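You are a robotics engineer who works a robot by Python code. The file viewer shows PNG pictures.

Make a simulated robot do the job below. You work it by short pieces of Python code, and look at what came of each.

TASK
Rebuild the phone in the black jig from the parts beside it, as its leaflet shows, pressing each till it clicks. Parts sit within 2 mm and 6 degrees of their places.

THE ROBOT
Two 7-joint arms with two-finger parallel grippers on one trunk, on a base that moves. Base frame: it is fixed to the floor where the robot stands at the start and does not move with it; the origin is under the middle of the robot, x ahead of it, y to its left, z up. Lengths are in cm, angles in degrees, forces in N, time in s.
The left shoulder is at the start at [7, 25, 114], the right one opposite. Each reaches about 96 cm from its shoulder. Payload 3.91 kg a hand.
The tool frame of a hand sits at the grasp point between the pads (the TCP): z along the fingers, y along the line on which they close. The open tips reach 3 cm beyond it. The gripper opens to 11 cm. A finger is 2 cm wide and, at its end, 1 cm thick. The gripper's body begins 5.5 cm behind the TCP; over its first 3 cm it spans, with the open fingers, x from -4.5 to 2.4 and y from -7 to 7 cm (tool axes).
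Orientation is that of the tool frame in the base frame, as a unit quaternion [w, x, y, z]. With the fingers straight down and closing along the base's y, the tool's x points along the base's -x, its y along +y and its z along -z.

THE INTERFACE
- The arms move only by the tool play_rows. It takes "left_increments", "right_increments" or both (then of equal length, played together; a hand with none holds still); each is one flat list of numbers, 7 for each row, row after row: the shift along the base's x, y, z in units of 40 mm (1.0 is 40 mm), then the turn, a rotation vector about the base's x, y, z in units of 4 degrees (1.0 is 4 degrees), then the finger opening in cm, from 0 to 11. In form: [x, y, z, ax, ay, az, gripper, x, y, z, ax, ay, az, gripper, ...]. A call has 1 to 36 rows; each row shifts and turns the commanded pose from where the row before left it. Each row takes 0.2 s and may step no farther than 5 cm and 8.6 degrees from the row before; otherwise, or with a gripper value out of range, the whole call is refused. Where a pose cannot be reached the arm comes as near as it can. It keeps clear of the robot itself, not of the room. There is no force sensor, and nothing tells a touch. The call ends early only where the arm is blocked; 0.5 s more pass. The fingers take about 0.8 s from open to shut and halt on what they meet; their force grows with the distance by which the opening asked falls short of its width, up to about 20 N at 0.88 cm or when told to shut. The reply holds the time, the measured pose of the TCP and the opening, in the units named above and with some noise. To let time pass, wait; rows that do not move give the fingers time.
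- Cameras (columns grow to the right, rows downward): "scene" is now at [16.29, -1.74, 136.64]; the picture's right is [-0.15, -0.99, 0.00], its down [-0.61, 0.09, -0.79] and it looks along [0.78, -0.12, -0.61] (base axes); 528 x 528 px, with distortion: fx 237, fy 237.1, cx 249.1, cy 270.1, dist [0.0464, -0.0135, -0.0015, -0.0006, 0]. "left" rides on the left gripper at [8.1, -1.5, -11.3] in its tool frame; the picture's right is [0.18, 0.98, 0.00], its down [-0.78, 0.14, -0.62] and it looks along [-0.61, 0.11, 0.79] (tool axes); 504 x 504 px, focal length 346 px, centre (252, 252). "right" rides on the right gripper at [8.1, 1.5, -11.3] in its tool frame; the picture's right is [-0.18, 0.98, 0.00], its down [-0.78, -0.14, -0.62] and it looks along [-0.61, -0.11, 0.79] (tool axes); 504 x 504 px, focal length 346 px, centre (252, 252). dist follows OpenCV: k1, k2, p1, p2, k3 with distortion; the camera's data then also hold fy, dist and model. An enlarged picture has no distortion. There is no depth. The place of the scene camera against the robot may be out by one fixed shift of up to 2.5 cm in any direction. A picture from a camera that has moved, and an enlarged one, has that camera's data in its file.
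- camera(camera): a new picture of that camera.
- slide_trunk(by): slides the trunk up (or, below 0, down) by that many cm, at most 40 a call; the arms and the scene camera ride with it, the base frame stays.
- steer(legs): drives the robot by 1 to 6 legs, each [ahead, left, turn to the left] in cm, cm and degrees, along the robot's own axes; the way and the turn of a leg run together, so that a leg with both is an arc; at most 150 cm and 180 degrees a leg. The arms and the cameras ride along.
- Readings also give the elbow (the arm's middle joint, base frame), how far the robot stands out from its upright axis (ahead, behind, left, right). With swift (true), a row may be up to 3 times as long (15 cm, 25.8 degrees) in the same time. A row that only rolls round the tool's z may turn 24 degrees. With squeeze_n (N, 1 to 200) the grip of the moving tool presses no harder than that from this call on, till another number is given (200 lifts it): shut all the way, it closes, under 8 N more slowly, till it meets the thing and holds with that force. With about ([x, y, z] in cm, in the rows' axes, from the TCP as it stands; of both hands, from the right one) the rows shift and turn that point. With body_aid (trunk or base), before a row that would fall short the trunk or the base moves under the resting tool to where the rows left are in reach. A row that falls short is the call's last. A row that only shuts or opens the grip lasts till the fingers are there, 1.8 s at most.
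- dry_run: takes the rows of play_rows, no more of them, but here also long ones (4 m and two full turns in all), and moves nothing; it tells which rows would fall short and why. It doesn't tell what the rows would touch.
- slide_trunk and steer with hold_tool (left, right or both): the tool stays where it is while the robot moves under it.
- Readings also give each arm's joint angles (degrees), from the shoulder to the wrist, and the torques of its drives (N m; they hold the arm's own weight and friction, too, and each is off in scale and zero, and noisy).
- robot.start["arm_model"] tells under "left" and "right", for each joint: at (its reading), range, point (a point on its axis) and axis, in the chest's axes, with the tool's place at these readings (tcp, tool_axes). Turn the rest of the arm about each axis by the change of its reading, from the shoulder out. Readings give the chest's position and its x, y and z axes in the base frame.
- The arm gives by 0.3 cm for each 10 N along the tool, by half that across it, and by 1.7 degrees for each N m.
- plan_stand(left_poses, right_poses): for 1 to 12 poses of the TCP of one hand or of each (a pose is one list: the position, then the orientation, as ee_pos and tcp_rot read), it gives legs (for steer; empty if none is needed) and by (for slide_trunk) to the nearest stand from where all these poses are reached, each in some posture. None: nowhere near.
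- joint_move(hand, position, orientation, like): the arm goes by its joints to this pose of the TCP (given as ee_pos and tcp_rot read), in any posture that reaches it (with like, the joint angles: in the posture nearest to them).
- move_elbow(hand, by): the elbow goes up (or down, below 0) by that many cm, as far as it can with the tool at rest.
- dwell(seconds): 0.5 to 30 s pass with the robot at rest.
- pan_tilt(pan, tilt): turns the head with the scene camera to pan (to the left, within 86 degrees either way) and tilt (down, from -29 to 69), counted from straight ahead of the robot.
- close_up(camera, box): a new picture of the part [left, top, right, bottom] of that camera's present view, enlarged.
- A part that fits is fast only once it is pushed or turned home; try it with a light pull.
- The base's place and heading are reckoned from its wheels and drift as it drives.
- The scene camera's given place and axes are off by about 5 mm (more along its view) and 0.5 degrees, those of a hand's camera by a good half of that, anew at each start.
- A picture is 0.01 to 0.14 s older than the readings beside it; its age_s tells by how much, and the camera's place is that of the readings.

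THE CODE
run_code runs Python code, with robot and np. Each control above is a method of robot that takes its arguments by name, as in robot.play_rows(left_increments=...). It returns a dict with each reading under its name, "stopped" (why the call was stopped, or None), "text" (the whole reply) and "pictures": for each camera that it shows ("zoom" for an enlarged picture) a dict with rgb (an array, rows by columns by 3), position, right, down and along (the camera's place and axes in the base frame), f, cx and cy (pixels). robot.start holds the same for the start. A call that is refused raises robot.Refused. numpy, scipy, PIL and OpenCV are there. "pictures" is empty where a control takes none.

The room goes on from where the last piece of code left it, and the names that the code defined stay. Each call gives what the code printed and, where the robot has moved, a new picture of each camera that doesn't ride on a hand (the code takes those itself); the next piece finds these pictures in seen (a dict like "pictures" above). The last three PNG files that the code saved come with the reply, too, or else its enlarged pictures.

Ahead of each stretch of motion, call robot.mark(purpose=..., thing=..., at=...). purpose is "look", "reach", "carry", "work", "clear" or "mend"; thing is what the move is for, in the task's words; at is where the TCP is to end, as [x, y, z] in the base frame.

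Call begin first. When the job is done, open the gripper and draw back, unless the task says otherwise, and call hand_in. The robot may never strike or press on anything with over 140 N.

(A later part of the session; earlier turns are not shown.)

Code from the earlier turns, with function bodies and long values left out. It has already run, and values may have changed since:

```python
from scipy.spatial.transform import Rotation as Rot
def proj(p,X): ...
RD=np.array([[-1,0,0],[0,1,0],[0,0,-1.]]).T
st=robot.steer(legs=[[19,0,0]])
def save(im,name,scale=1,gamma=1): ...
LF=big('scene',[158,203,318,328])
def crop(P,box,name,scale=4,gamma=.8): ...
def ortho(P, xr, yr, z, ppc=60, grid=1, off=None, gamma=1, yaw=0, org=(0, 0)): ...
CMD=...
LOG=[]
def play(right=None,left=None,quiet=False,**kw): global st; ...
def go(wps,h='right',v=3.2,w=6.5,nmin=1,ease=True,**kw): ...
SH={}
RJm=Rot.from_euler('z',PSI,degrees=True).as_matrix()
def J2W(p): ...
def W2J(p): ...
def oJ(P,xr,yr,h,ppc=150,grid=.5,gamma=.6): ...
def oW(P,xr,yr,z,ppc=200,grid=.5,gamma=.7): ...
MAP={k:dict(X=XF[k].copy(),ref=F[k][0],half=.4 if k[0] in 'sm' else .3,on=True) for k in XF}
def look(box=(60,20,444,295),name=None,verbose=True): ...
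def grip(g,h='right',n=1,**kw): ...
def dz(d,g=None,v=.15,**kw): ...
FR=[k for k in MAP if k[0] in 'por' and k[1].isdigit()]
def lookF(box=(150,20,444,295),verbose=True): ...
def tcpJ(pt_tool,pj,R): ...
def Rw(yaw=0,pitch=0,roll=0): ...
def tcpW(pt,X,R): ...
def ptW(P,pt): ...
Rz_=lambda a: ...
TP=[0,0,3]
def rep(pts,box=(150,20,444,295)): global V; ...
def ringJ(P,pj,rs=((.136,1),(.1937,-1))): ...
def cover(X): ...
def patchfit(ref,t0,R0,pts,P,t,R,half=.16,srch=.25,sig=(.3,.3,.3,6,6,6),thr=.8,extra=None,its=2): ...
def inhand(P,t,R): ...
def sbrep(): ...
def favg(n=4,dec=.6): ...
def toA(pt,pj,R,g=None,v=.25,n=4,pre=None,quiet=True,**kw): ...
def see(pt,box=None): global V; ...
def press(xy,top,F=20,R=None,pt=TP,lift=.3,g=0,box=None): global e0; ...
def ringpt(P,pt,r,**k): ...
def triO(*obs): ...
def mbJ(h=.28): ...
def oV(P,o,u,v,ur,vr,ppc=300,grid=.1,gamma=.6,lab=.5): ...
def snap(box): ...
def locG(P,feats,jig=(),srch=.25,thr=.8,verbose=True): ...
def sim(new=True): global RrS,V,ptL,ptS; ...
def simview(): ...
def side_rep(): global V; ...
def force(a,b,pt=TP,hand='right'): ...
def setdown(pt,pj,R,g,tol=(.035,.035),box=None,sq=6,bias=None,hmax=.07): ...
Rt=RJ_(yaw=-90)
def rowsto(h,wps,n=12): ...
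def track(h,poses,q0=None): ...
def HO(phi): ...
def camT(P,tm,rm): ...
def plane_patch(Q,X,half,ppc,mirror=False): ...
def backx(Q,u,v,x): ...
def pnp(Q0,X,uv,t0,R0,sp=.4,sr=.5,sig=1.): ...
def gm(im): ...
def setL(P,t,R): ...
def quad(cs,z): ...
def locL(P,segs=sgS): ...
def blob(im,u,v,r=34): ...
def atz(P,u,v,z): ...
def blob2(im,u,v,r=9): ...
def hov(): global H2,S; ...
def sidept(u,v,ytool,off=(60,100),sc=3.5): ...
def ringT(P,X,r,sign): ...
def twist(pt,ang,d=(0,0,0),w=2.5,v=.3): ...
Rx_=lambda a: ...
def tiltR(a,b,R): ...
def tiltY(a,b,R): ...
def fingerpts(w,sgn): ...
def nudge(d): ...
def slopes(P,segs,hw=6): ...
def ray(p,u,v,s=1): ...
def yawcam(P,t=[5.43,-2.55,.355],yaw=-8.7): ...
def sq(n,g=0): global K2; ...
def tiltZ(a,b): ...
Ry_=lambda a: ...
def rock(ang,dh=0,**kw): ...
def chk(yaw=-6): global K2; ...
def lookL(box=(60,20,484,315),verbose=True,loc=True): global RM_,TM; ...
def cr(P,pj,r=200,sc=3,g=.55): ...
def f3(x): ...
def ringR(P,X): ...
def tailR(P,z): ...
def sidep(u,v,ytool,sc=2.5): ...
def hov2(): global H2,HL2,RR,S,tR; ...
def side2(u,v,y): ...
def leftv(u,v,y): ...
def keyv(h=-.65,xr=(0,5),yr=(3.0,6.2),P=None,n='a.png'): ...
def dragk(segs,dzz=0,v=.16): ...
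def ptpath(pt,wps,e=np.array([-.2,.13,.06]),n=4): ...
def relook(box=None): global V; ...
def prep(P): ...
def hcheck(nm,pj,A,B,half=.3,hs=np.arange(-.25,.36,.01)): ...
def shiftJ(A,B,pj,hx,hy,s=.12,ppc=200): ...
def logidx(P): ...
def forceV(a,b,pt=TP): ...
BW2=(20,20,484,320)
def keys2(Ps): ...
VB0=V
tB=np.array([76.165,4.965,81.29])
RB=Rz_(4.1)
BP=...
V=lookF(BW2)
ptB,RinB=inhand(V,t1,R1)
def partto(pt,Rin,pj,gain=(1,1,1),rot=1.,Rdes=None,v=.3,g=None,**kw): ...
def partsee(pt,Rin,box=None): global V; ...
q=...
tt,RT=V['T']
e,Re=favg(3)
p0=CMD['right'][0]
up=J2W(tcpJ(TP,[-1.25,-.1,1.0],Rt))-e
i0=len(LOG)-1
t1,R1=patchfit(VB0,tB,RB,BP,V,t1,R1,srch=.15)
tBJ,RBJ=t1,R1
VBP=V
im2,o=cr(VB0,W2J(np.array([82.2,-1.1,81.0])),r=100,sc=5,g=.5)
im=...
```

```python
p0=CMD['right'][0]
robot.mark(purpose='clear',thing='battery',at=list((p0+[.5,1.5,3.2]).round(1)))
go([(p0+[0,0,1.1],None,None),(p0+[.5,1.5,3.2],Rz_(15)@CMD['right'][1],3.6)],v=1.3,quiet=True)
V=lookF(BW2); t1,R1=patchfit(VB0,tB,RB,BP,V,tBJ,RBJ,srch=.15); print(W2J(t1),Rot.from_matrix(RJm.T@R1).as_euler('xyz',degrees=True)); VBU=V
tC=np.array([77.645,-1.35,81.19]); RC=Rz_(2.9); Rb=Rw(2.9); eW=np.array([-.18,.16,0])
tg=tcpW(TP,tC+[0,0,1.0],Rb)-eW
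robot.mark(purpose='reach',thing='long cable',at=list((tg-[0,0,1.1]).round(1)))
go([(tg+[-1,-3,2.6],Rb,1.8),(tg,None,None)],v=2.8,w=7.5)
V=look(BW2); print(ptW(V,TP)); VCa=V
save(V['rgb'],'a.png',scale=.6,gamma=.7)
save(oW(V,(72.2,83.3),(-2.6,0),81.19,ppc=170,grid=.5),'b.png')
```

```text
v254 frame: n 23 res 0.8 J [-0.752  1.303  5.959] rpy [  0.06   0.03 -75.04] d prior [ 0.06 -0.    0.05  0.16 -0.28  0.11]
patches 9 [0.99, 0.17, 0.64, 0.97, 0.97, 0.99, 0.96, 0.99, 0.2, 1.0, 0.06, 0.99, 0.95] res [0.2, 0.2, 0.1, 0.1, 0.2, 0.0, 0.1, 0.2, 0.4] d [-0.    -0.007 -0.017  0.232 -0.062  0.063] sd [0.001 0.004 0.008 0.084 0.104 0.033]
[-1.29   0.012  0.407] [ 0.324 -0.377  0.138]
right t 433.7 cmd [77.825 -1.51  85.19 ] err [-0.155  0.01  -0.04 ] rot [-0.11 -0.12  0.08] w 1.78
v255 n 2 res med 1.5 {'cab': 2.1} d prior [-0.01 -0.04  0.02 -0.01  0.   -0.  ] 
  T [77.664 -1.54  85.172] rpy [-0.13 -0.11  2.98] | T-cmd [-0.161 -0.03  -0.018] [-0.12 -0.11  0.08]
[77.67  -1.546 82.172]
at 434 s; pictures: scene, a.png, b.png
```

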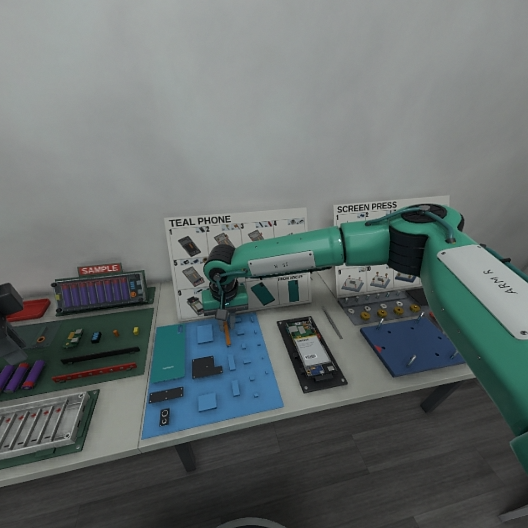

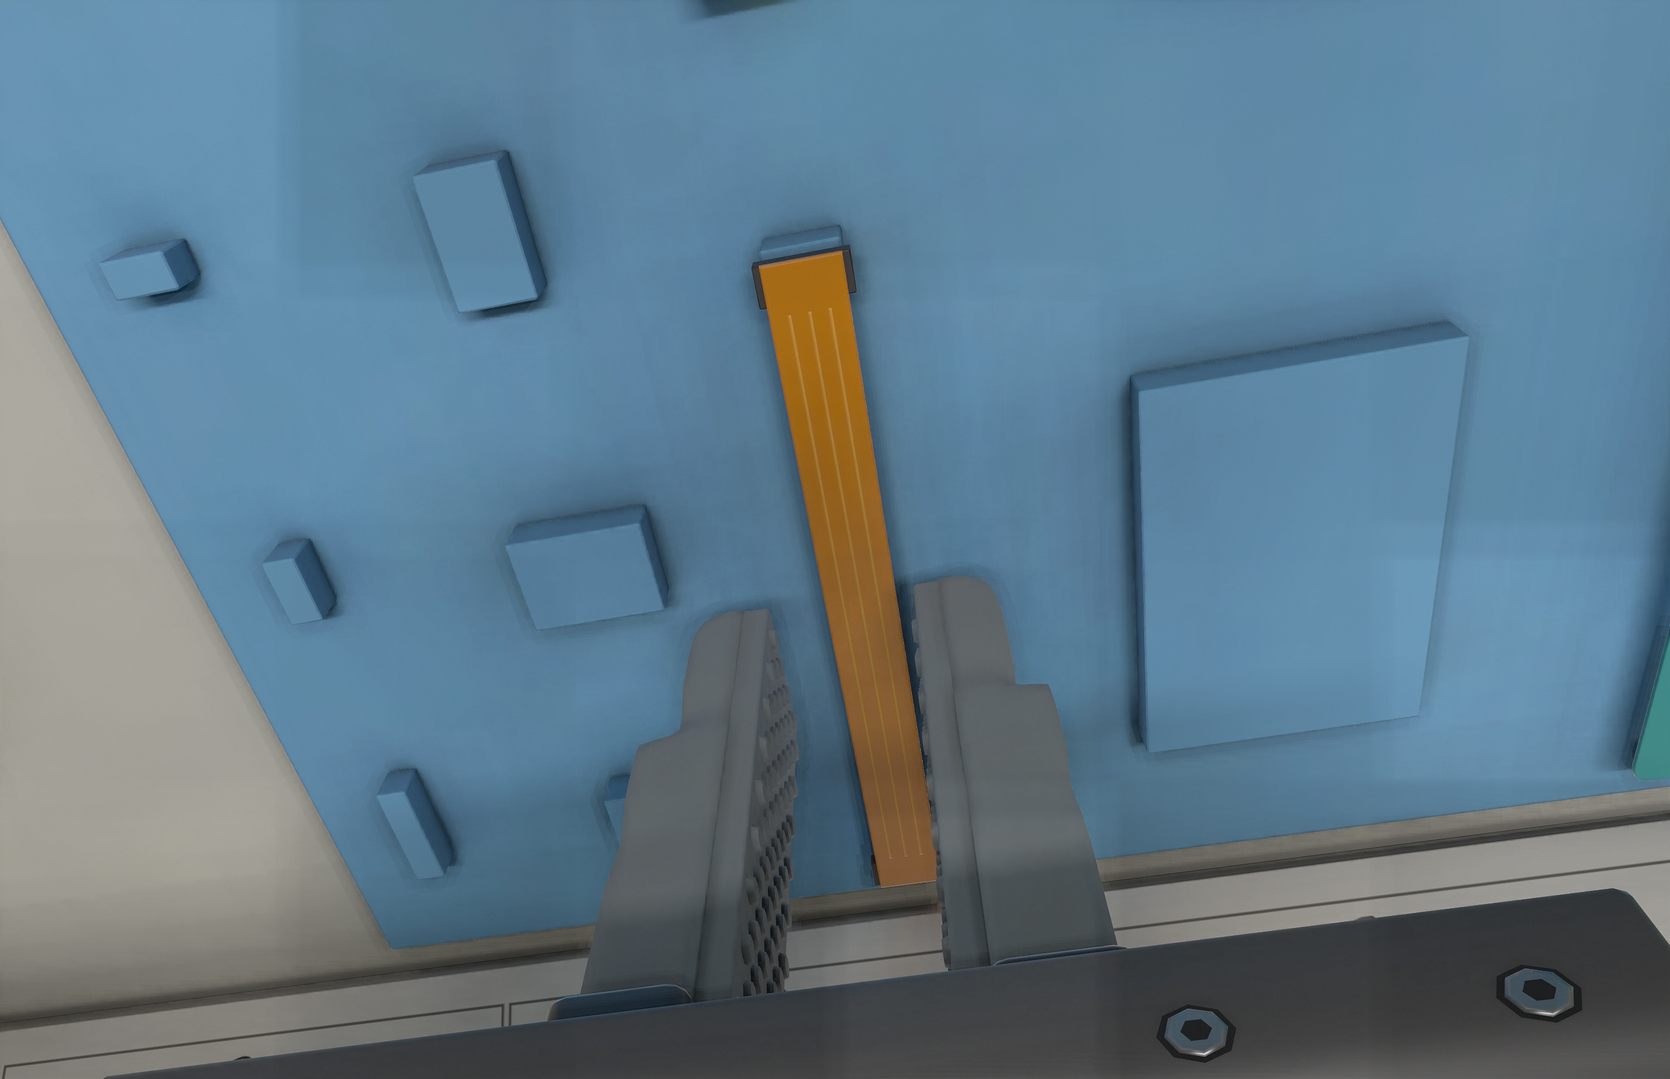

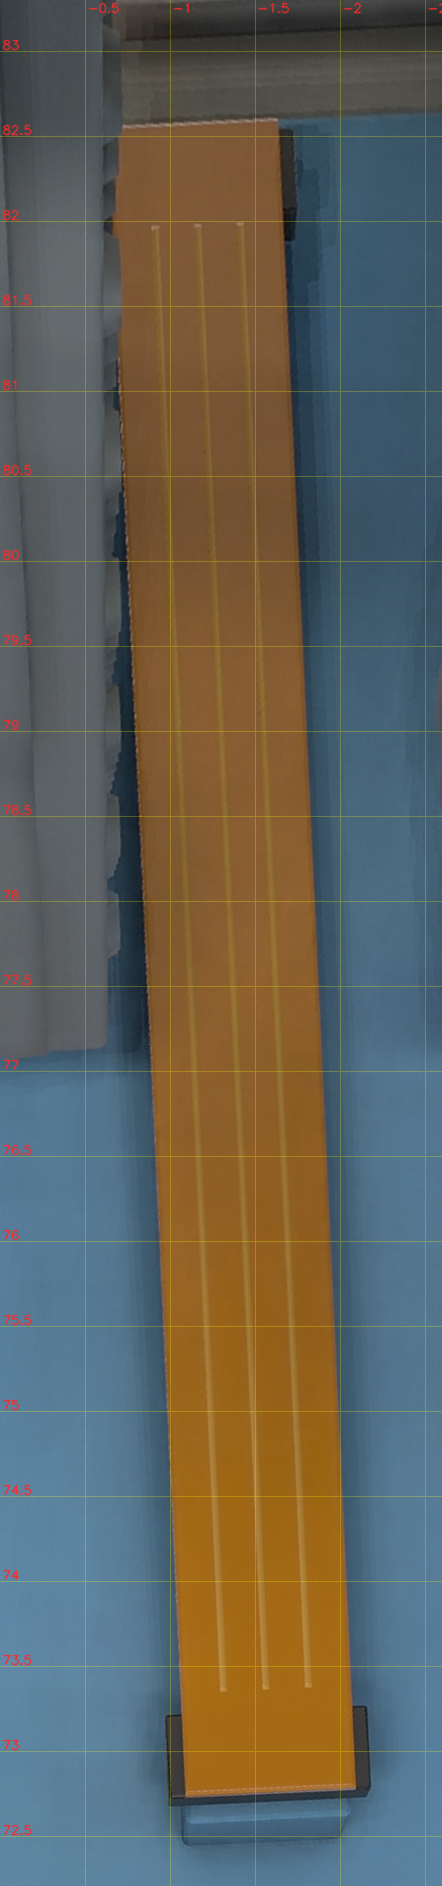

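```python
save(np.vstack([np.hstack([ortho(P,xr,(-.8,.8),81.19,350,.25,gamma=.6,yaw=2.9,org=tC[:2]) for P in (VB0,SH['v161'],VCa)]) for xr in ((3.8,5.1),(-5.1,-3.8))]),'a.png')
CP=[(-4.28,0,0,.33),(4.28,0,0,.33),(-4.28,.25,0,.13),(-4.28,-.25,0,.13),(4.28,.25,0,.13),(4.28,-.25,0,.13)]
for ref in (VB0,):
    t1,R1=patchfit(ref,tC,RC,CP,VCa,tC,RC,srch=.15,sig=(.3,.3,.3,.2,.2,1),thr=.6); pt,Rin=inhand(VCa,t1,R1)
t1,R1=patchfit(VB0,tC,RC,CP,SH['v161'],tC,RC,srch=.15,sig=(.3,.3,.01,.05,.05,1),thr=.6)
```

```text
patches 6 [0.96, 0.64, 0.96, 0.96, 0.69, 0.68] res [0.0, 0.1, 0.3, 0.3, 1.0, 0.5] d [-0.038  0.001  0.12   0.077 -0.099 -0.224] sd [0.012 0.002 0.031 0.209 0.204 0.022]
in hand [0.054 0.202 3.861] [ 0.2   0.01 -0.3 ]
patches 5 [0.93, 0.59, 0.96, 0.95, 0.64, 0.63] res [0.0, 0.1, 0.1, 4.4, 0.3] d [-0.022 -0.004  0.005  0.    -0.012 -0.061] sd [0.001 0.002 0.007 0.05  0.049 0.023]
at 434 s; pictures: a.png
```

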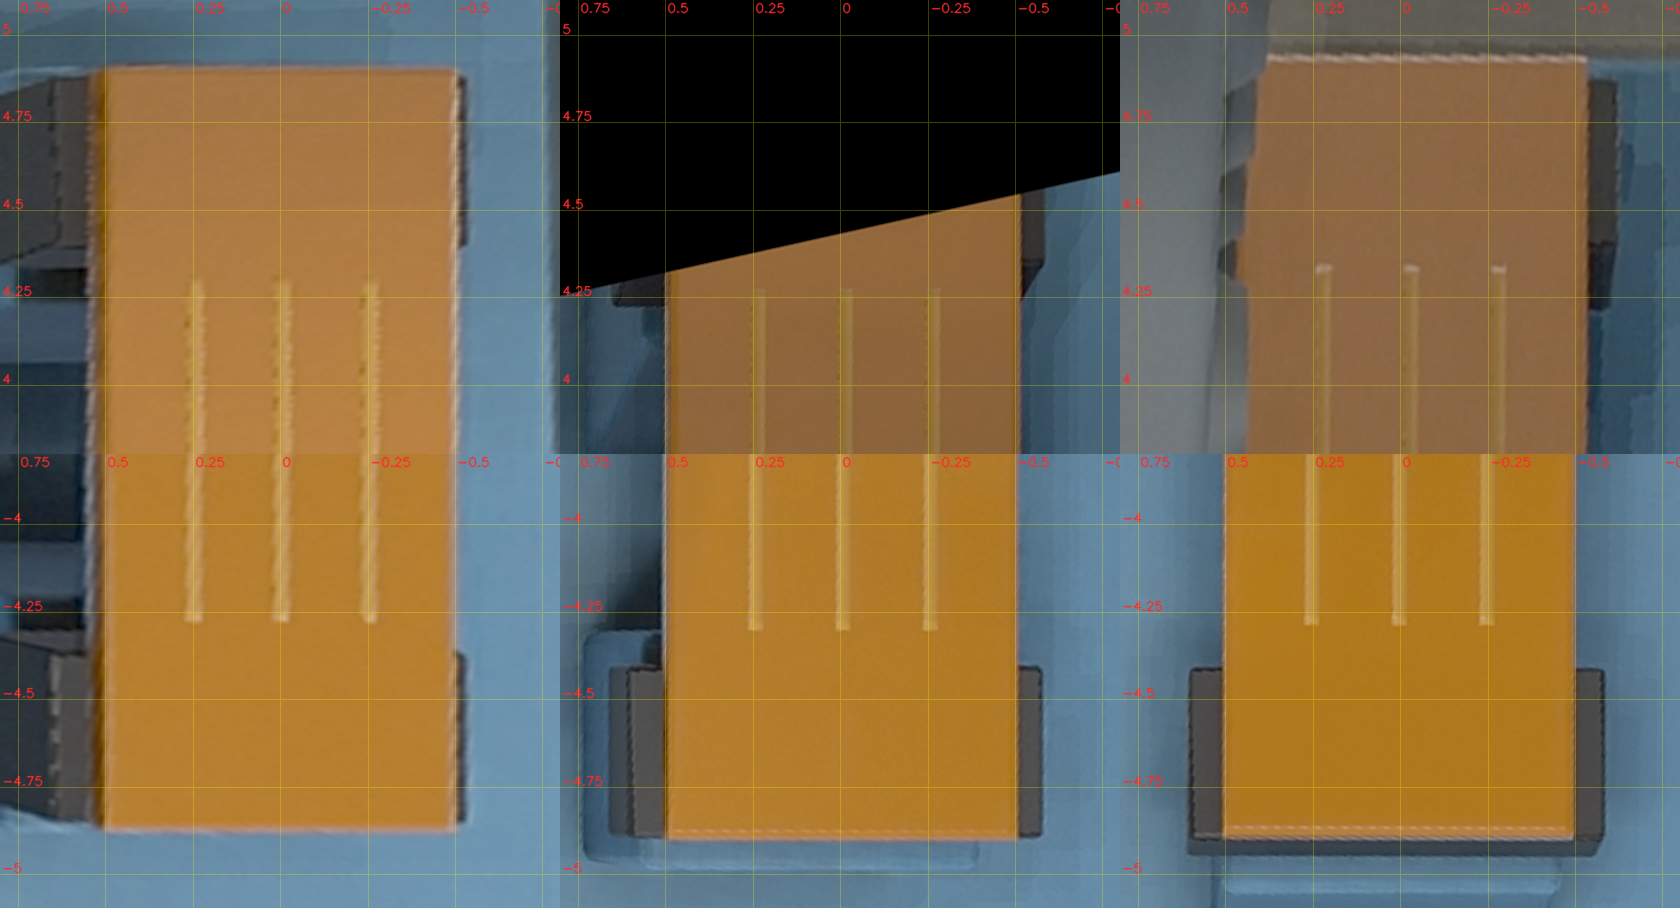

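```python
def handto(pt_now,Rin_now,pt_want,yaw_want=0,gain=(1,1,1),v=.35,g=None,lev=0,**kw):
    """the part lies at pt_now in the tool; move the hand so that it lies at pt_want"""
    p,R,_=CMD['right']; a=Rot.from_matrix(RD@Rin_now).as_euler('xyz',degrees=True); Rn=Rz_(a[2]-yaw_want)@R
    pw=np.array(pt_now)+(np.array(pt_want)-pt_now)*np.array(gain); return go([(p+R@pt_now-Rn@pw,Rn,g)],v=v,quiet=True,**kw)
def cabfit(P,pt,Rin,rs=.2,sr=.2):
    tt,RT=P['T']; t1,R1=patchfit(VB0,tC,RC,CP,P,tt+RT@pt,RT@Rin,srch=sr,sig=(.3,.3,.3,rs,rs,1),thr=.55); return inhand(P,t1,R1)
handto(pt,Rin,[0,0,2.92],gain=(.8,.85,1))
V=look(BW2); pt2,Rin2=cabfit(V,np.array([0,0,2.92]),RD.T@np.eye(3)); print(ptW(V,TP))
save(V['rgb'][300:1600,900:1800],'a.png',scale=1.2,gamma=.7)
```

```text
v256 n 1 res med 0.0 {} d prior [-0.1   0.01 -0.02  0.    0.01 -0.  ] 
  T [77.623 -1.344 84.272] rpy [ 0.34 -0.    2.52] | T-cmd [-0.15  -0.003  0.023] [ 0.34  0.01 -0.08]
patches 6 [0.94, 0.67, 0.97, 0.96, 0.59, 0.74] res [0.1, 0.3, 0.2, 0.3, 0.2, 0.0] d [-0.023 -0.007 -0.03  -0.022 -0.088  0.271] sd [0.012 0.002 0.029 0.192 0.194 0.022]
in hand [ 0.023 -0.006  2.95 ] [-0.03 -0.09  0.27]
[77.622 -1.326 81.272]
at 435 s; pictures: scene, a.png
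```

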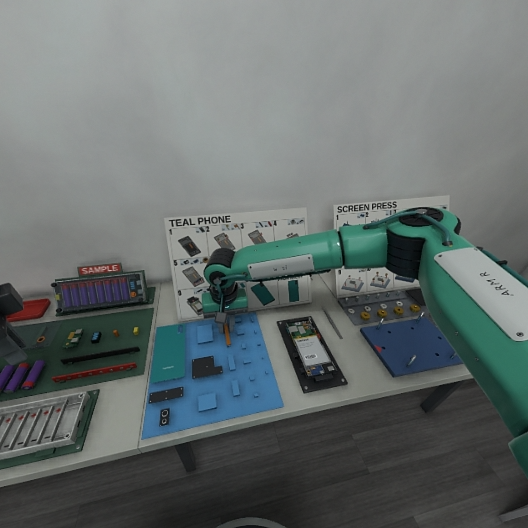

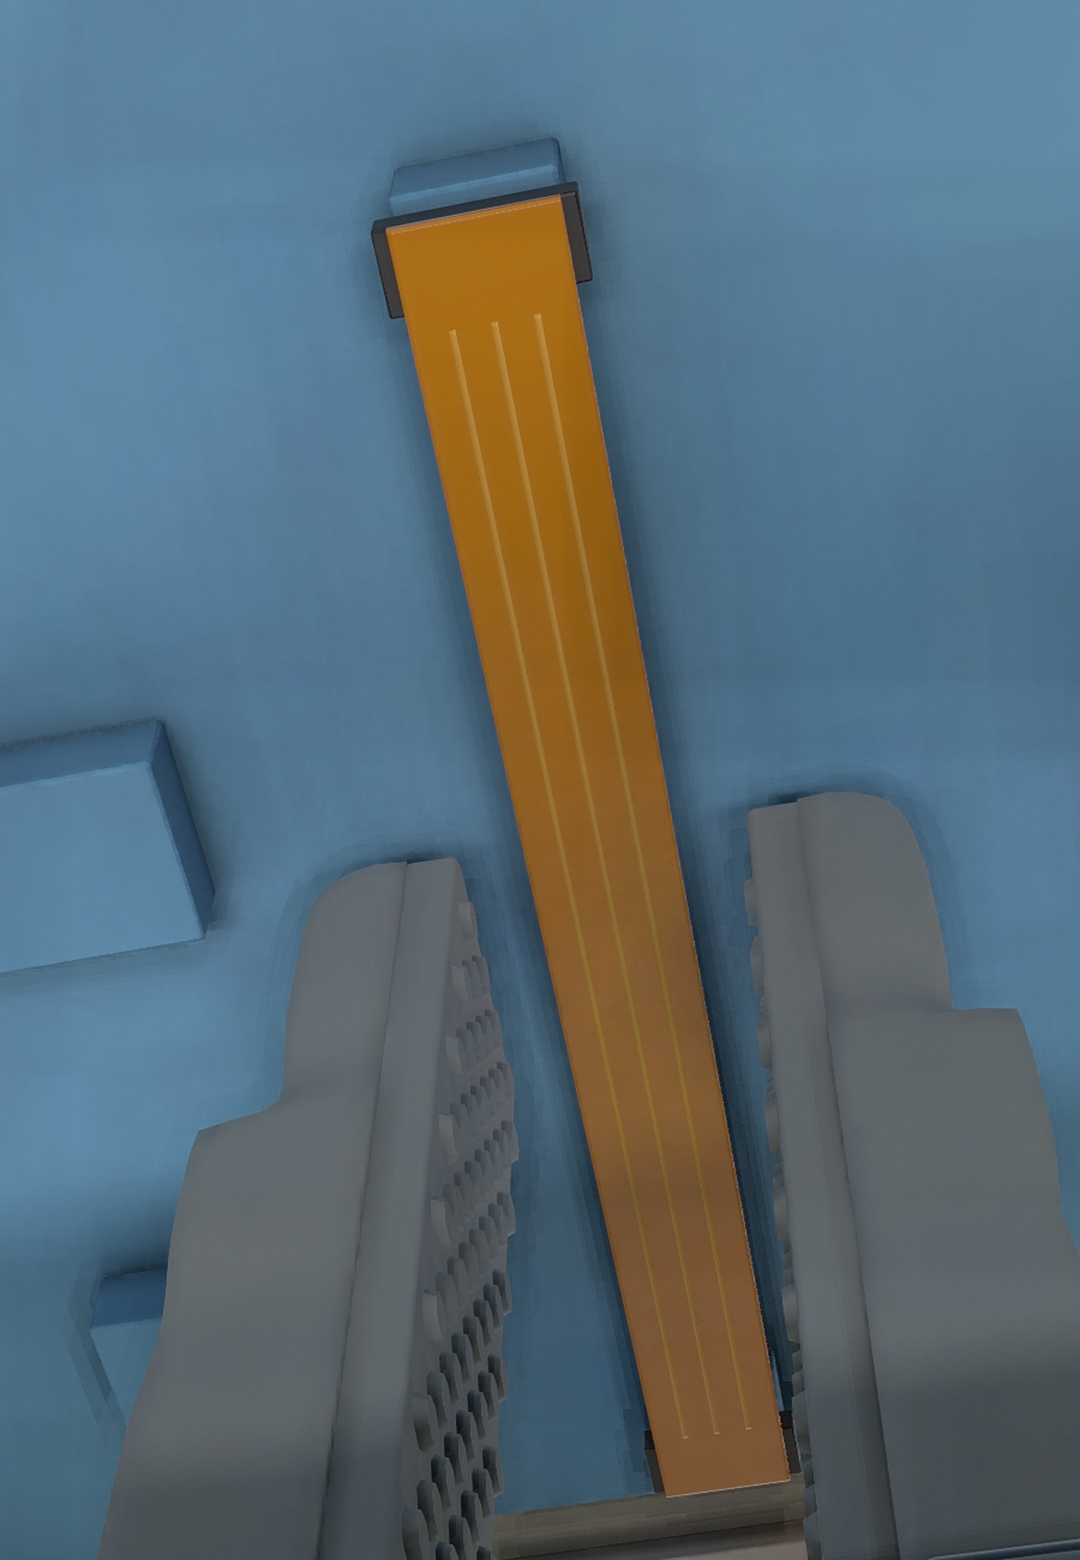

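```python
VCb=V
save(np.hstack([oW(P,(70.5,83.5),(-10.2,-0.2),80.88,ppc=95,grid=.5) for P in (SH['v161'],VCb)]),'a.png')
print({k:MAP[k]['X'].round(2) for k in MAP if MAP[k]['on'] and k not in FR})
```

```text
{'s1': array([ 78.06, -17.35,  80.75]), 's2': array([ 78.54, -26.44,  80.75]), 's3': array([ 59.24, -18.22,  80.75]), 's4': array([ 59.52, -27.39,  80.75]), 'cs1': array([65.71,  0.87, 80.97]), 'cs2': array([69.91,  2.97, 80.97]), 'cab': array([73.31, -1.64, 81.19]), 'cs3': array([67.55,  4.16, 80.96]), 'cs4': array([69.69,  7.47, 80.95]), 'cs5': array([65.39,  7.26, 80.95]), 'st1': array([59.23, -6.55, 80.86]), 'cab2': array([82.44, -1.15, 81.18]), 'cab3': array([81.98, -1.13, 81.18]), 'cabN': array([73.05, -1.55, 81.19]), 'cabL': array([81.9 , -1.15, 81.19]), 'stS': array([67.7 , -5.9 , 80.88]), 'stB': array([76.6 , -5.2 , 80.88])}
at 435 s; pictures: a.png
```

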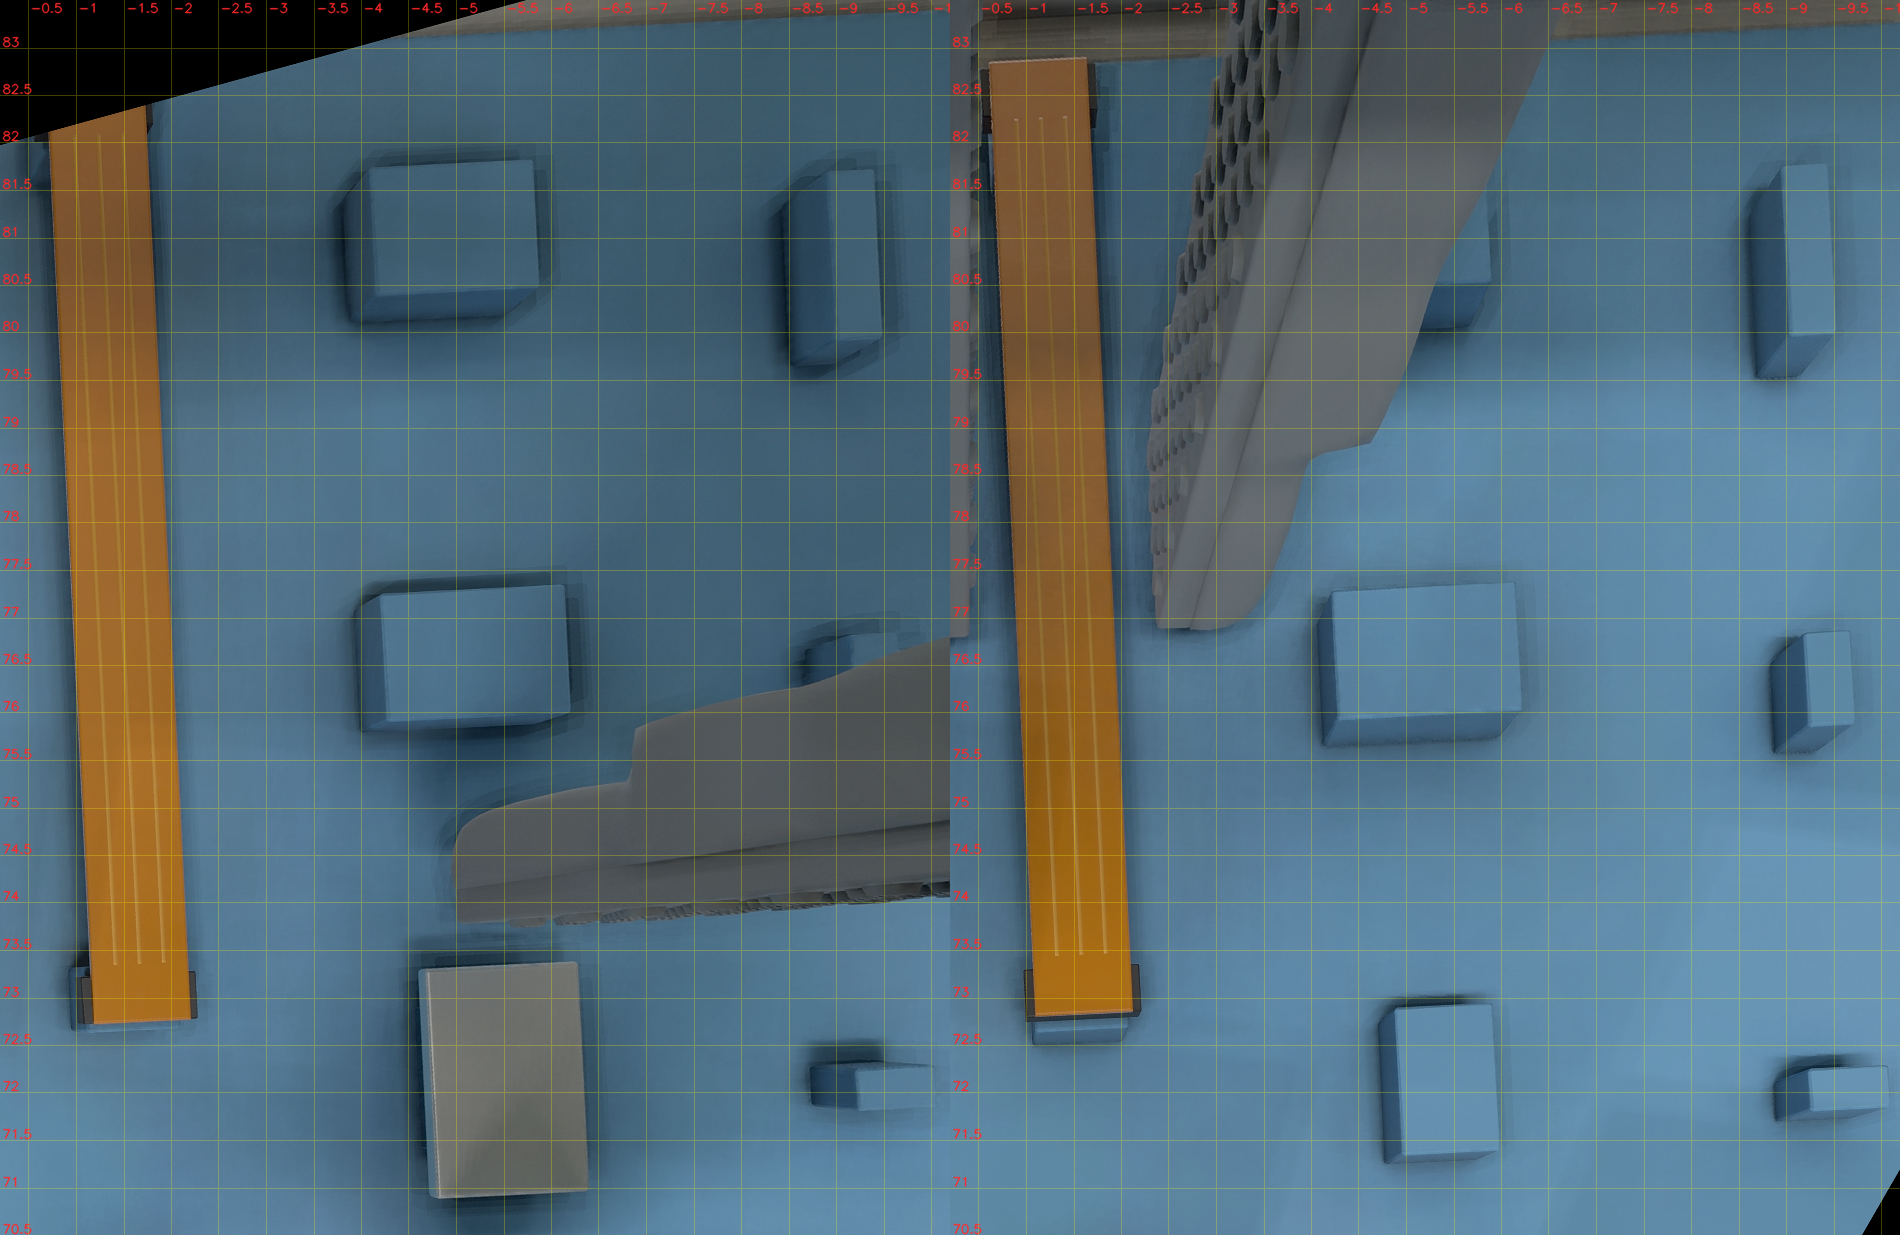

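```python
o=np.array([77.645,-1.35,81.19])
SP=[(77.35,-6.15),(77.25,-4.2),(75.9,-4.27),(76.0,-6.2),(81.72,-9.4),(81.7,-8.92),(79.92,-9.47),(79.9,-9.0),(80.47,-5.86),(72.23,-9.2),(71.8,-9.24),(76.83,-9.2)]
SPts=[tuple(np.array([x,y,80.87])-o)+(.16,) for x,y in SP]+[tuple(RC@np.array(c[:3]))+(c[3],) for c in CP]
for P in (VCa,VCb):
    t1,R1=patchfit(SH['v161'],o,np.eye(3),SPts,P,o,np.eye(3),srch=.15,sig=(.3,.3,.3,.5,.5,.5),thr=.6); inhand(P,t1+R1@RC@[-.015,0,0],R1@RC)
save(np.zeros((20,20,3),np.uint8),'a.png')
```

```text
patches 14 [0.87, 0.62, 0.77, 0.94, 0.88, 0.8, 0.91, 0.86, 0.9, 0.9, 0.9, 0.71, 0.96, 0.27, 0.98, 0.98, 0.21, 0.64] res [2.0, 4.4, 1.8, 0.5, 3.2, 2.2, 3.6, 0.1, 5.8, 1.0, 0.1, 0.2, 0.2, 0.1] d [ 0.007  0.003  0.059  0.235 -0.409 -0.146] sd [0.003 0.001 0.008 0.045 0.035 0.014]
in hand [0.025 0.201 3.922] [ 0.34 -0.31 -0.22]
patches 14 [0.86, 0.62, 0.75, 0.93, 0.85, 0.78, 0.9, 0.84, 0.88, 0.9, 0.88, 0.66, 0.95, 0.24, 0.97, 0.98, 0.04, 0.61] res [2.1, 5.2, 1.6, 0.3, 3.6, 1.3, 3.8, 0.4, 6.5, 1.9, 0.1, 0.1, 0.1, 0.2] d [-0.01   0.02   0.096  0.11  -0.229 -0.038] sd [0.003 0.001 0.007 0.042 0.032 0.013]
in hand [ 0.002 -0.005  2.986] [-0.25 -0.23  0.34]
at 435 s; pictures: a.png
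```

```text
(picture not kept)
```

```python
p=CMD['right'][0]+[0,0,-.08]; R_=Rz_(.25)@CMD['right'][1]
play(right=[(p,R_,1.8),(p,R_,0)],squeeze_n=5,quiet=True); print(st['right_width'])
V=snap(BW2); pt3,Rin3=cabfit(V,np.array([0,0,2.88]),RD.T)
for k in ('cab','cab2','cab3','cabN','cabL'): MAP[k]['on']=False
save(V['rgb'][300:1600,900:1800],'a.png',scale=1.2,gamma=.7)
```

```text
0.95
patches 4 [0.93, 0.07, 0.97, 0.96, 0.24, 0.69] res [0.0, 1.1, 1.3, 0.0] d [-0.009  0.02   0.114 -0.028 -0.105  0.012] sd [0.013 0.003 0.03  0.201 0.198 0.026]
in hand [0.008 0.02  2.766] [-0.03 -0.1   0.01]
at 436 s; pictures: scene, a.png
```

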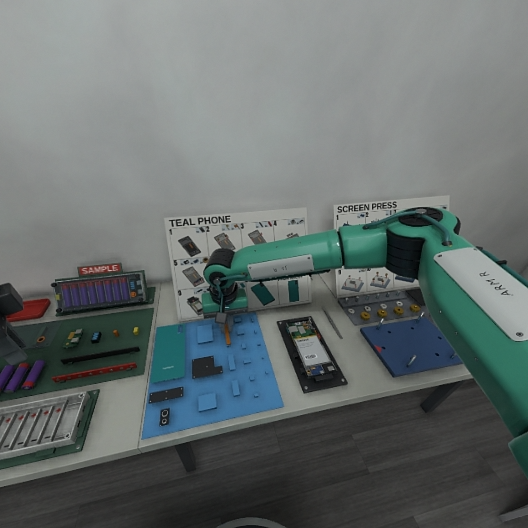

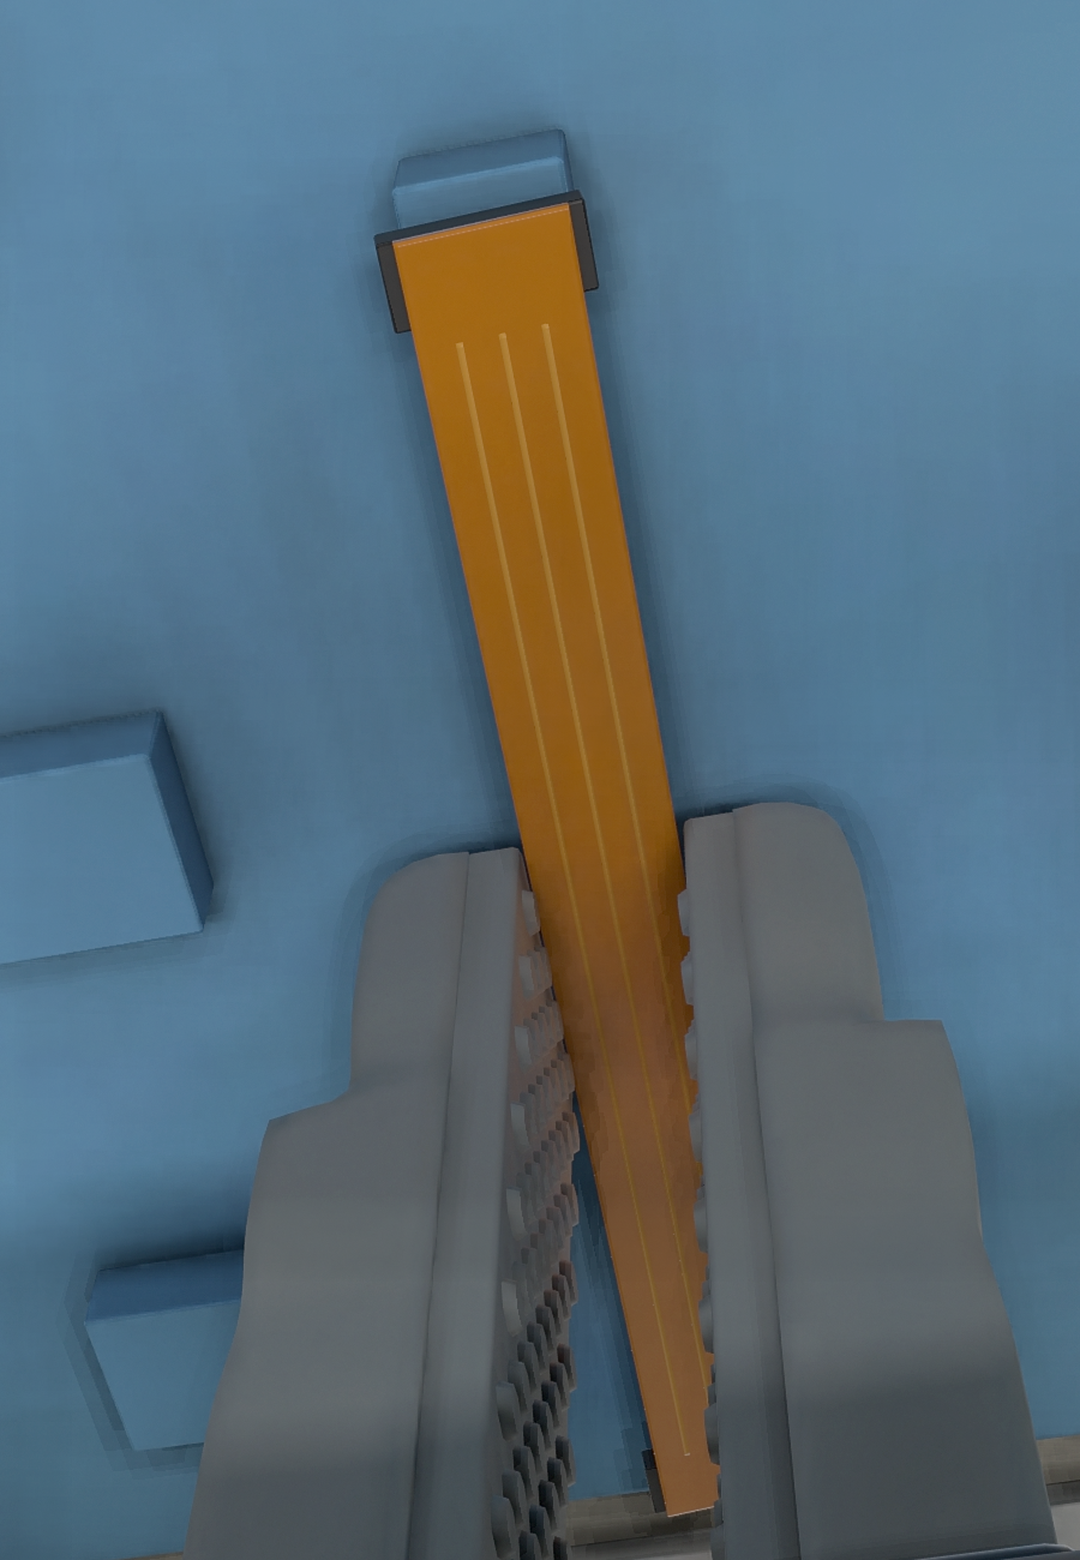

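```python
VCc=V
S2=[tuple(np.array([x,y,80.87])-o)+(.18,) for x,y in SP+[(72.9,-4.9),(72.9,-5.9),(71.35,-4.95),(71.4,-5.95)]]
# battery stand corners, from the previous picture
save(oW(VCb,(72,82),(2,8.5),80.87,ppc=80,grid=.5),'a.png')
S2+=[tuple(np.array([x,y,80.87])-o)+(.3,) for x,y in ((80.6,3.3),(80.4,7.0),(74.2,3.0),(74.1,6.7))]
tt,RT=VCc['T']; t1,R1=patchfit(VCb,o,np.eye(3),S2,VCc,o,np.eye(3),srch=.3,sig=(.3,.3,.3,.5,.5,.5),thr=.8)
a=inhand(VCb,o,np.eye(3)); b=inhand(VCc,t1,R1); print('mat point moved in the tool by',b[0]-a[0])
CP2=[(-4.28,0,0,.33),(-4.88,.5,0,.15),(-4.88,-.5,0,.15),(4.28,-.25,0,.12),(4.9,-.5,0,.12),(-4.4,.58,-.04,.12),(-4.4,-.58,-.04,.12)]
tb,Rb_=VCb['T']; t0_,R0_=tb+Rb_@np.array([.01,-.005,2.98]),Rb_@Rin2
t1,R1=patchfit(VCb,t0_,R0_,CP2,VCc,tt+RT@pt3,RT@Rin3,srch=.15,sig=(.3,.3,.3,2,2,1),thr=.7); ptC,RinC=inhand(VCc,t1,R1)
```

```text
patches 20 [0.98, 0.99, 1.0, 0.99, 0.99, 0.99, 0.99, 0.99, 0.97, 1.0, 1.0, 1.0, 1.0, 0.99, 1.0, 0.99, 0.98, 0.97, 0.99, 0.81] res [0.2, 0.3, 0.0, 0.1, 0.0, 0.0, 0.1, 0.2, 0.3, 0.1, 0.1, 0.2, 0.1, 0.1, 0.2, 0.1, 3.0, 0.3, 6.2, 1.6] d [ 0.109 -0.015  0.022 -0.147 -0.104  0.068] sd [0.001 0.001 0.003 0.019 0.027 0.009]
in hand [-0.022 -0.025  3.082] [-0.34 -0.01 -2.52]
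in hand [ 0.035 -0.014  3.027] [-0.16  0.24 -2.91]
mat point moved in the tool by [ 0.057  0.011 -0.054]
patches 7 [0.95, 0.99, 0.99, 0.93, 0.78, 0.98, 0.99] res [0.2, 0.5, 0.4, 0.2, 0.3, 0.2, 0.8] d [ 0.014 -0.    -0.045 -6.72  -0.127 -0.059] sd [0.012 0.002 0.028 0.522 0.194 0.018]
in hand [-0.006  0.019  2.811] [-6.75  0.12 -0.01]
at 436 s; pictures: a.png
```

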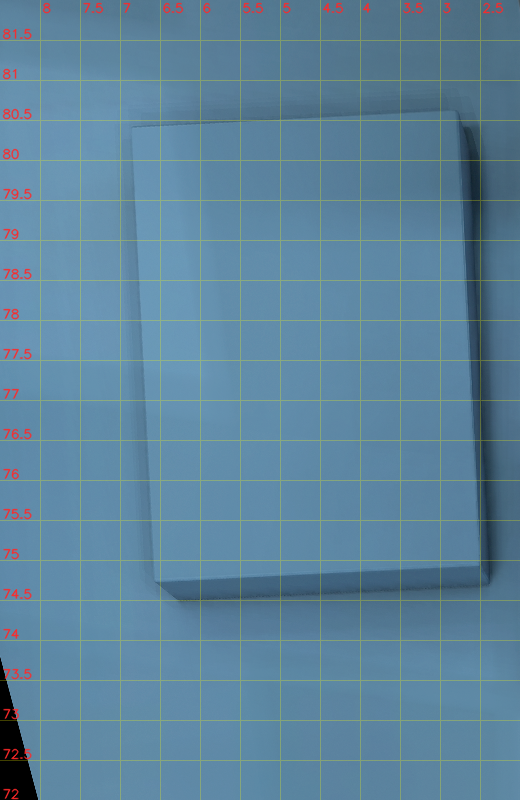

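```python
robot.mark(purpose='carry',thing='long cable',at=list(J2W([-1.385,1.61,3.55]).round(1)))
go([(CMD['right'][0]+[-.1,-.3,1.6],None,None)],v=.8,quiet=True); print(st['right_width'])
def cabfit2(P,pt,Rin):
    tt,RT=P['T']; t1,R1=patchfit(VCb,t0_,R0_,CP2,P,tt+RT@pt,RT@Rin,srch=.15,sig=(.3,.3,.3,3,2,1),thr=.6); return inhand(P,t1,R1)
V=snap(BW2); ptC,RinC=cabfit2(V,ptC,RinC)
save(V['rgb'][300:1600,900:1800],'a.png',scale=1.0,gamma=.7)
```

```text
0.96
patches 7 [0.95, 0.91, 0.97, 0.91, 0.63, 0.97, 0.99] res [0.1, 1.3, 0.5, 0.2, 0.1, 0.6, 0.5] d [ 0.017 -0.003 -0.038  0.146 -0.263  0.034] sd [0.012 0.002 0.029 0.575 0.2   0.024]
in hand [-0.022  0.015  2.849] [-6.62 -0.15  0.03]
at 437 s; pictures: scene, a.png
```

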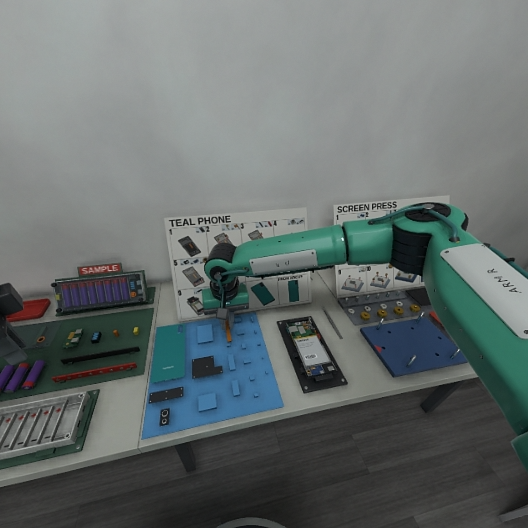

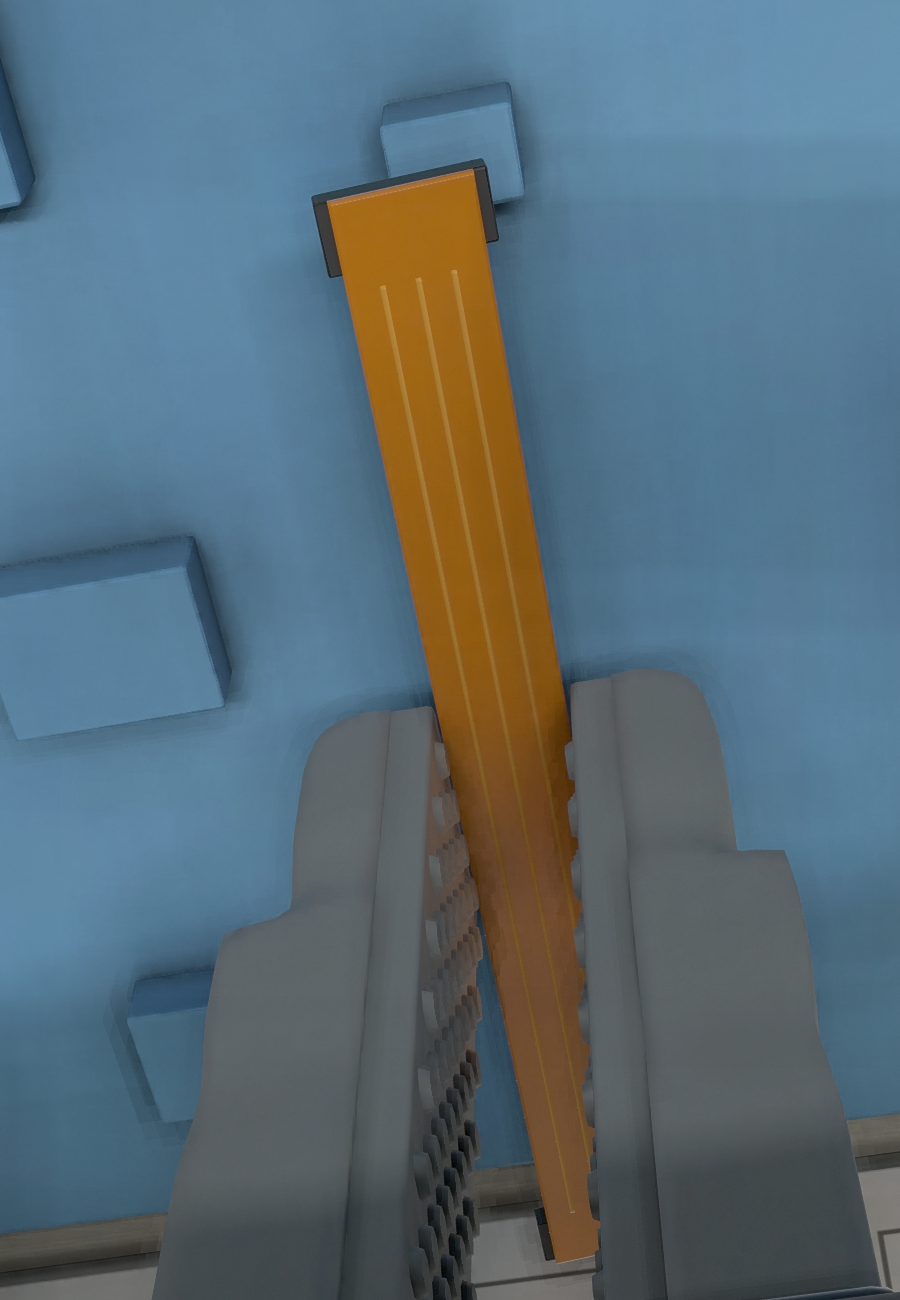

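```python
print([ (k,MAP[k]['on']) for k in FR])
print([ k for k in MAP if MAP[k]['on'] and k not in FR])
save(crop(LF,(0,0,LF.shape[1] if hasattr(LF,'shape') else 600,700),'lf.png',1) or np.zeros((2,2,3),np.uint8),'x.png') if False else None
```

```text
[('p1', False), ('p2', False), ('p3', False), ('p4', False), ('o1', False), ('o2', False), ('o3', False), ('o4', False), ('r1', False), ('r2', False), ('r3', False), ('r4', False), ('r5', False), ('r6', False), ('r7', False), ('r8', False), ('r9', False), ('r10', False), ('r11', False), ('r12', True), ('r13', True), ('r14', True), ('r15', False), ('fy', False), ('fo', False), ('r16', False), ('r17', True), ('r18', True), ('r19', False), ('r20', True), ('r21', False), ('r22', False), ('n1', True), ('n2', True), ('n3', True), ('n4', True), ('n5', True), ('n6', False), ('n7', True), ('n8', True), ('n9', False), ('y1', True), ('y2', True), ('y3', True), ('y4', True), ('y5', True), ('y6', True), ('y7', True), ('y8', True), ('b1', False), ('b2', True), ('b3', True), ('b4', True), ('b5', True), ('b6', True), ('b7', True), ('g1', True), ('g2', True), ('g3', True), ('g4', True), ('g5', True), ('g6', True), ('g7', True), ('k1', True), ('k2', True), ('k3', True), ('k4', True), ('k5', True), ('k6', True), ('k7', True), ('k8', True), ('k9', True), ('k10', True), ('k11', True), ('k12', True), ('k13', True), ('k14', True), ('k15', False)]
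['s1', 's2', 's3', 's4', 'cs1', 'cs2', 'cs3', 'cs4', 'cs5', 'st1', 'stS', 'stB']
at 437 s; pictures: none, as the robot has not moved
```

```python
print(type(LF), getattr(LF,'shape',None) if not isinstance(LF,dict) else LF.keys())
print(CMD['right'], ptC, Rot.from_matrix(RD@RinC).as_euler('xyz',degrees=True))
try: crop(LF,(60,250,580,720),'lf.png',2)
except Exception as e: print(e)
P=robot.camera(camera='right')['pictures']['right']; save(P['rgb'],'a.png',2)
save(oJ(SH['VBP'] if 'VBP' in SH else VBP,(-8.5,8.5),(-4.3,4.3),.42,90,1),'b.png')
for k in FR:
    if MAP[k]['on']: print(k,W2J(MAP[k]['X']),MAP[k]['ref'],MAP[k]['half'])
```

```text
<class 'dict'> dict_keys(['rgb', 'position', 'right', 'down', 'along', 'f', 'cx', 'cy', 'fixed'])
[array([77.673, -1.641, 85.769]), array([[-0.999, -0.05 ,  0.   ],
       [-0.05 ,  0.999,  0.   ],
       [ 0.   ,  0.   , -1.   ]]), np.float64(0.0)] [-0.022  0.015  2.849] [-6.618 -0.15   0.026]
r12 [-6.148  2.501  0.11 ] A 0.25
r13 [-7.219  2.501  0.11 ] A 0.25
r14 [ 6.202 -1.9    0.122] A 0.25
r17 [ 4.979 -3.188  0.129] Df 0.2
r18 [ 6.2   -3.251  0.124] Df 0.2
r20 [ 7.156 -1.81   0.108] Df 0.2
n1 [-5.55   3.58   0.465] v97 0.16
n2 [-5.55  -3.58   0.465] v97 0.16
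n3 [-7.87  3.62  0.55] v97 0.16
n4 [-7.87 -3.6   0.55] v97 0.16
n5 [-0.5   3.3   0.22] v97 0.22
n7 [-6.15  2.55  0.11] v97 0.18
n8 [-7.22  2.55  0.11] v97 0.18
y1 [6.78  3.5   0.465] v125 0.15
y2 [4.5   3.5   0.465] v125 0.15
y3 [8.08 3.7  0.55] v125 0.15
y4 [2.95 3.72 0.54] v125 0.15
y5 [0.53 3.72 0.54] v125 0.15
y6 [-0.5  -3.3   0.22] v125 0.2
y7 [-0.5   3.3   0.22] v125 0.2
y8 [5.   3.72 0.56] v125 0.14
b2 [ 4.9  -1.    0.14] v133 0.2
b3 [ 3.8  -2.2   0.14] v133 0.16
b4 [3.05 2.6  0.14] v133 0.25
b5 [7.3  1.72 0.14] v133 0.22
b6 [4.   1.2  0.14] v133 0.28
b7 [ 6.3  -1.    0.14] v133 0.2
g1 [3.27 2.2  0.17] v195 0.35
g2 [3.27 1.   0.17] v195 0.35
g3 [ 3.29 -1.42  0.17] v195 0.35
g4 [ 3.29 -2.42  0.17] v195 0.35
g5 [ 7.51 -0.1   0.32] v194 0.3
g6 [7.51 0.75 0.32] v194 0.3
g7 [ 5.52 -1.1   0.17] v195 0.3
k1 [6.72  3.15  0.385] v209 0.3
k2 [6.72  1.05  0.385] v209 0.3
k3 [4.92  1.05  0.385] v209 0.3
k4 [4.92  3.15  0.385] v209 0.3
k5 [7.65 0.74 0.32] v209 0.3
k6 [ 7.37 -0.15  0.32] v209 0.3
k7 [7.3  1.6  0.14] v209 0.3
k8 [ 6.3   -0.8    0.385] v209 0.3
k9 [7.64 2.12 0.19] v209 0.3
k10 [-6.05  2.2   0.21] v209 0.3
k11 [-6.05  1.    0.21] v209 0.3
k12 [-7.    1.8   0.19] v209 0.3
k13 [-6.8   0.6   0.19] v209 0.3
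k14 [-6.2  -0.3   0.19] v209 0.3
at 437 s; pictures: lf.png, a.png, b.png
```

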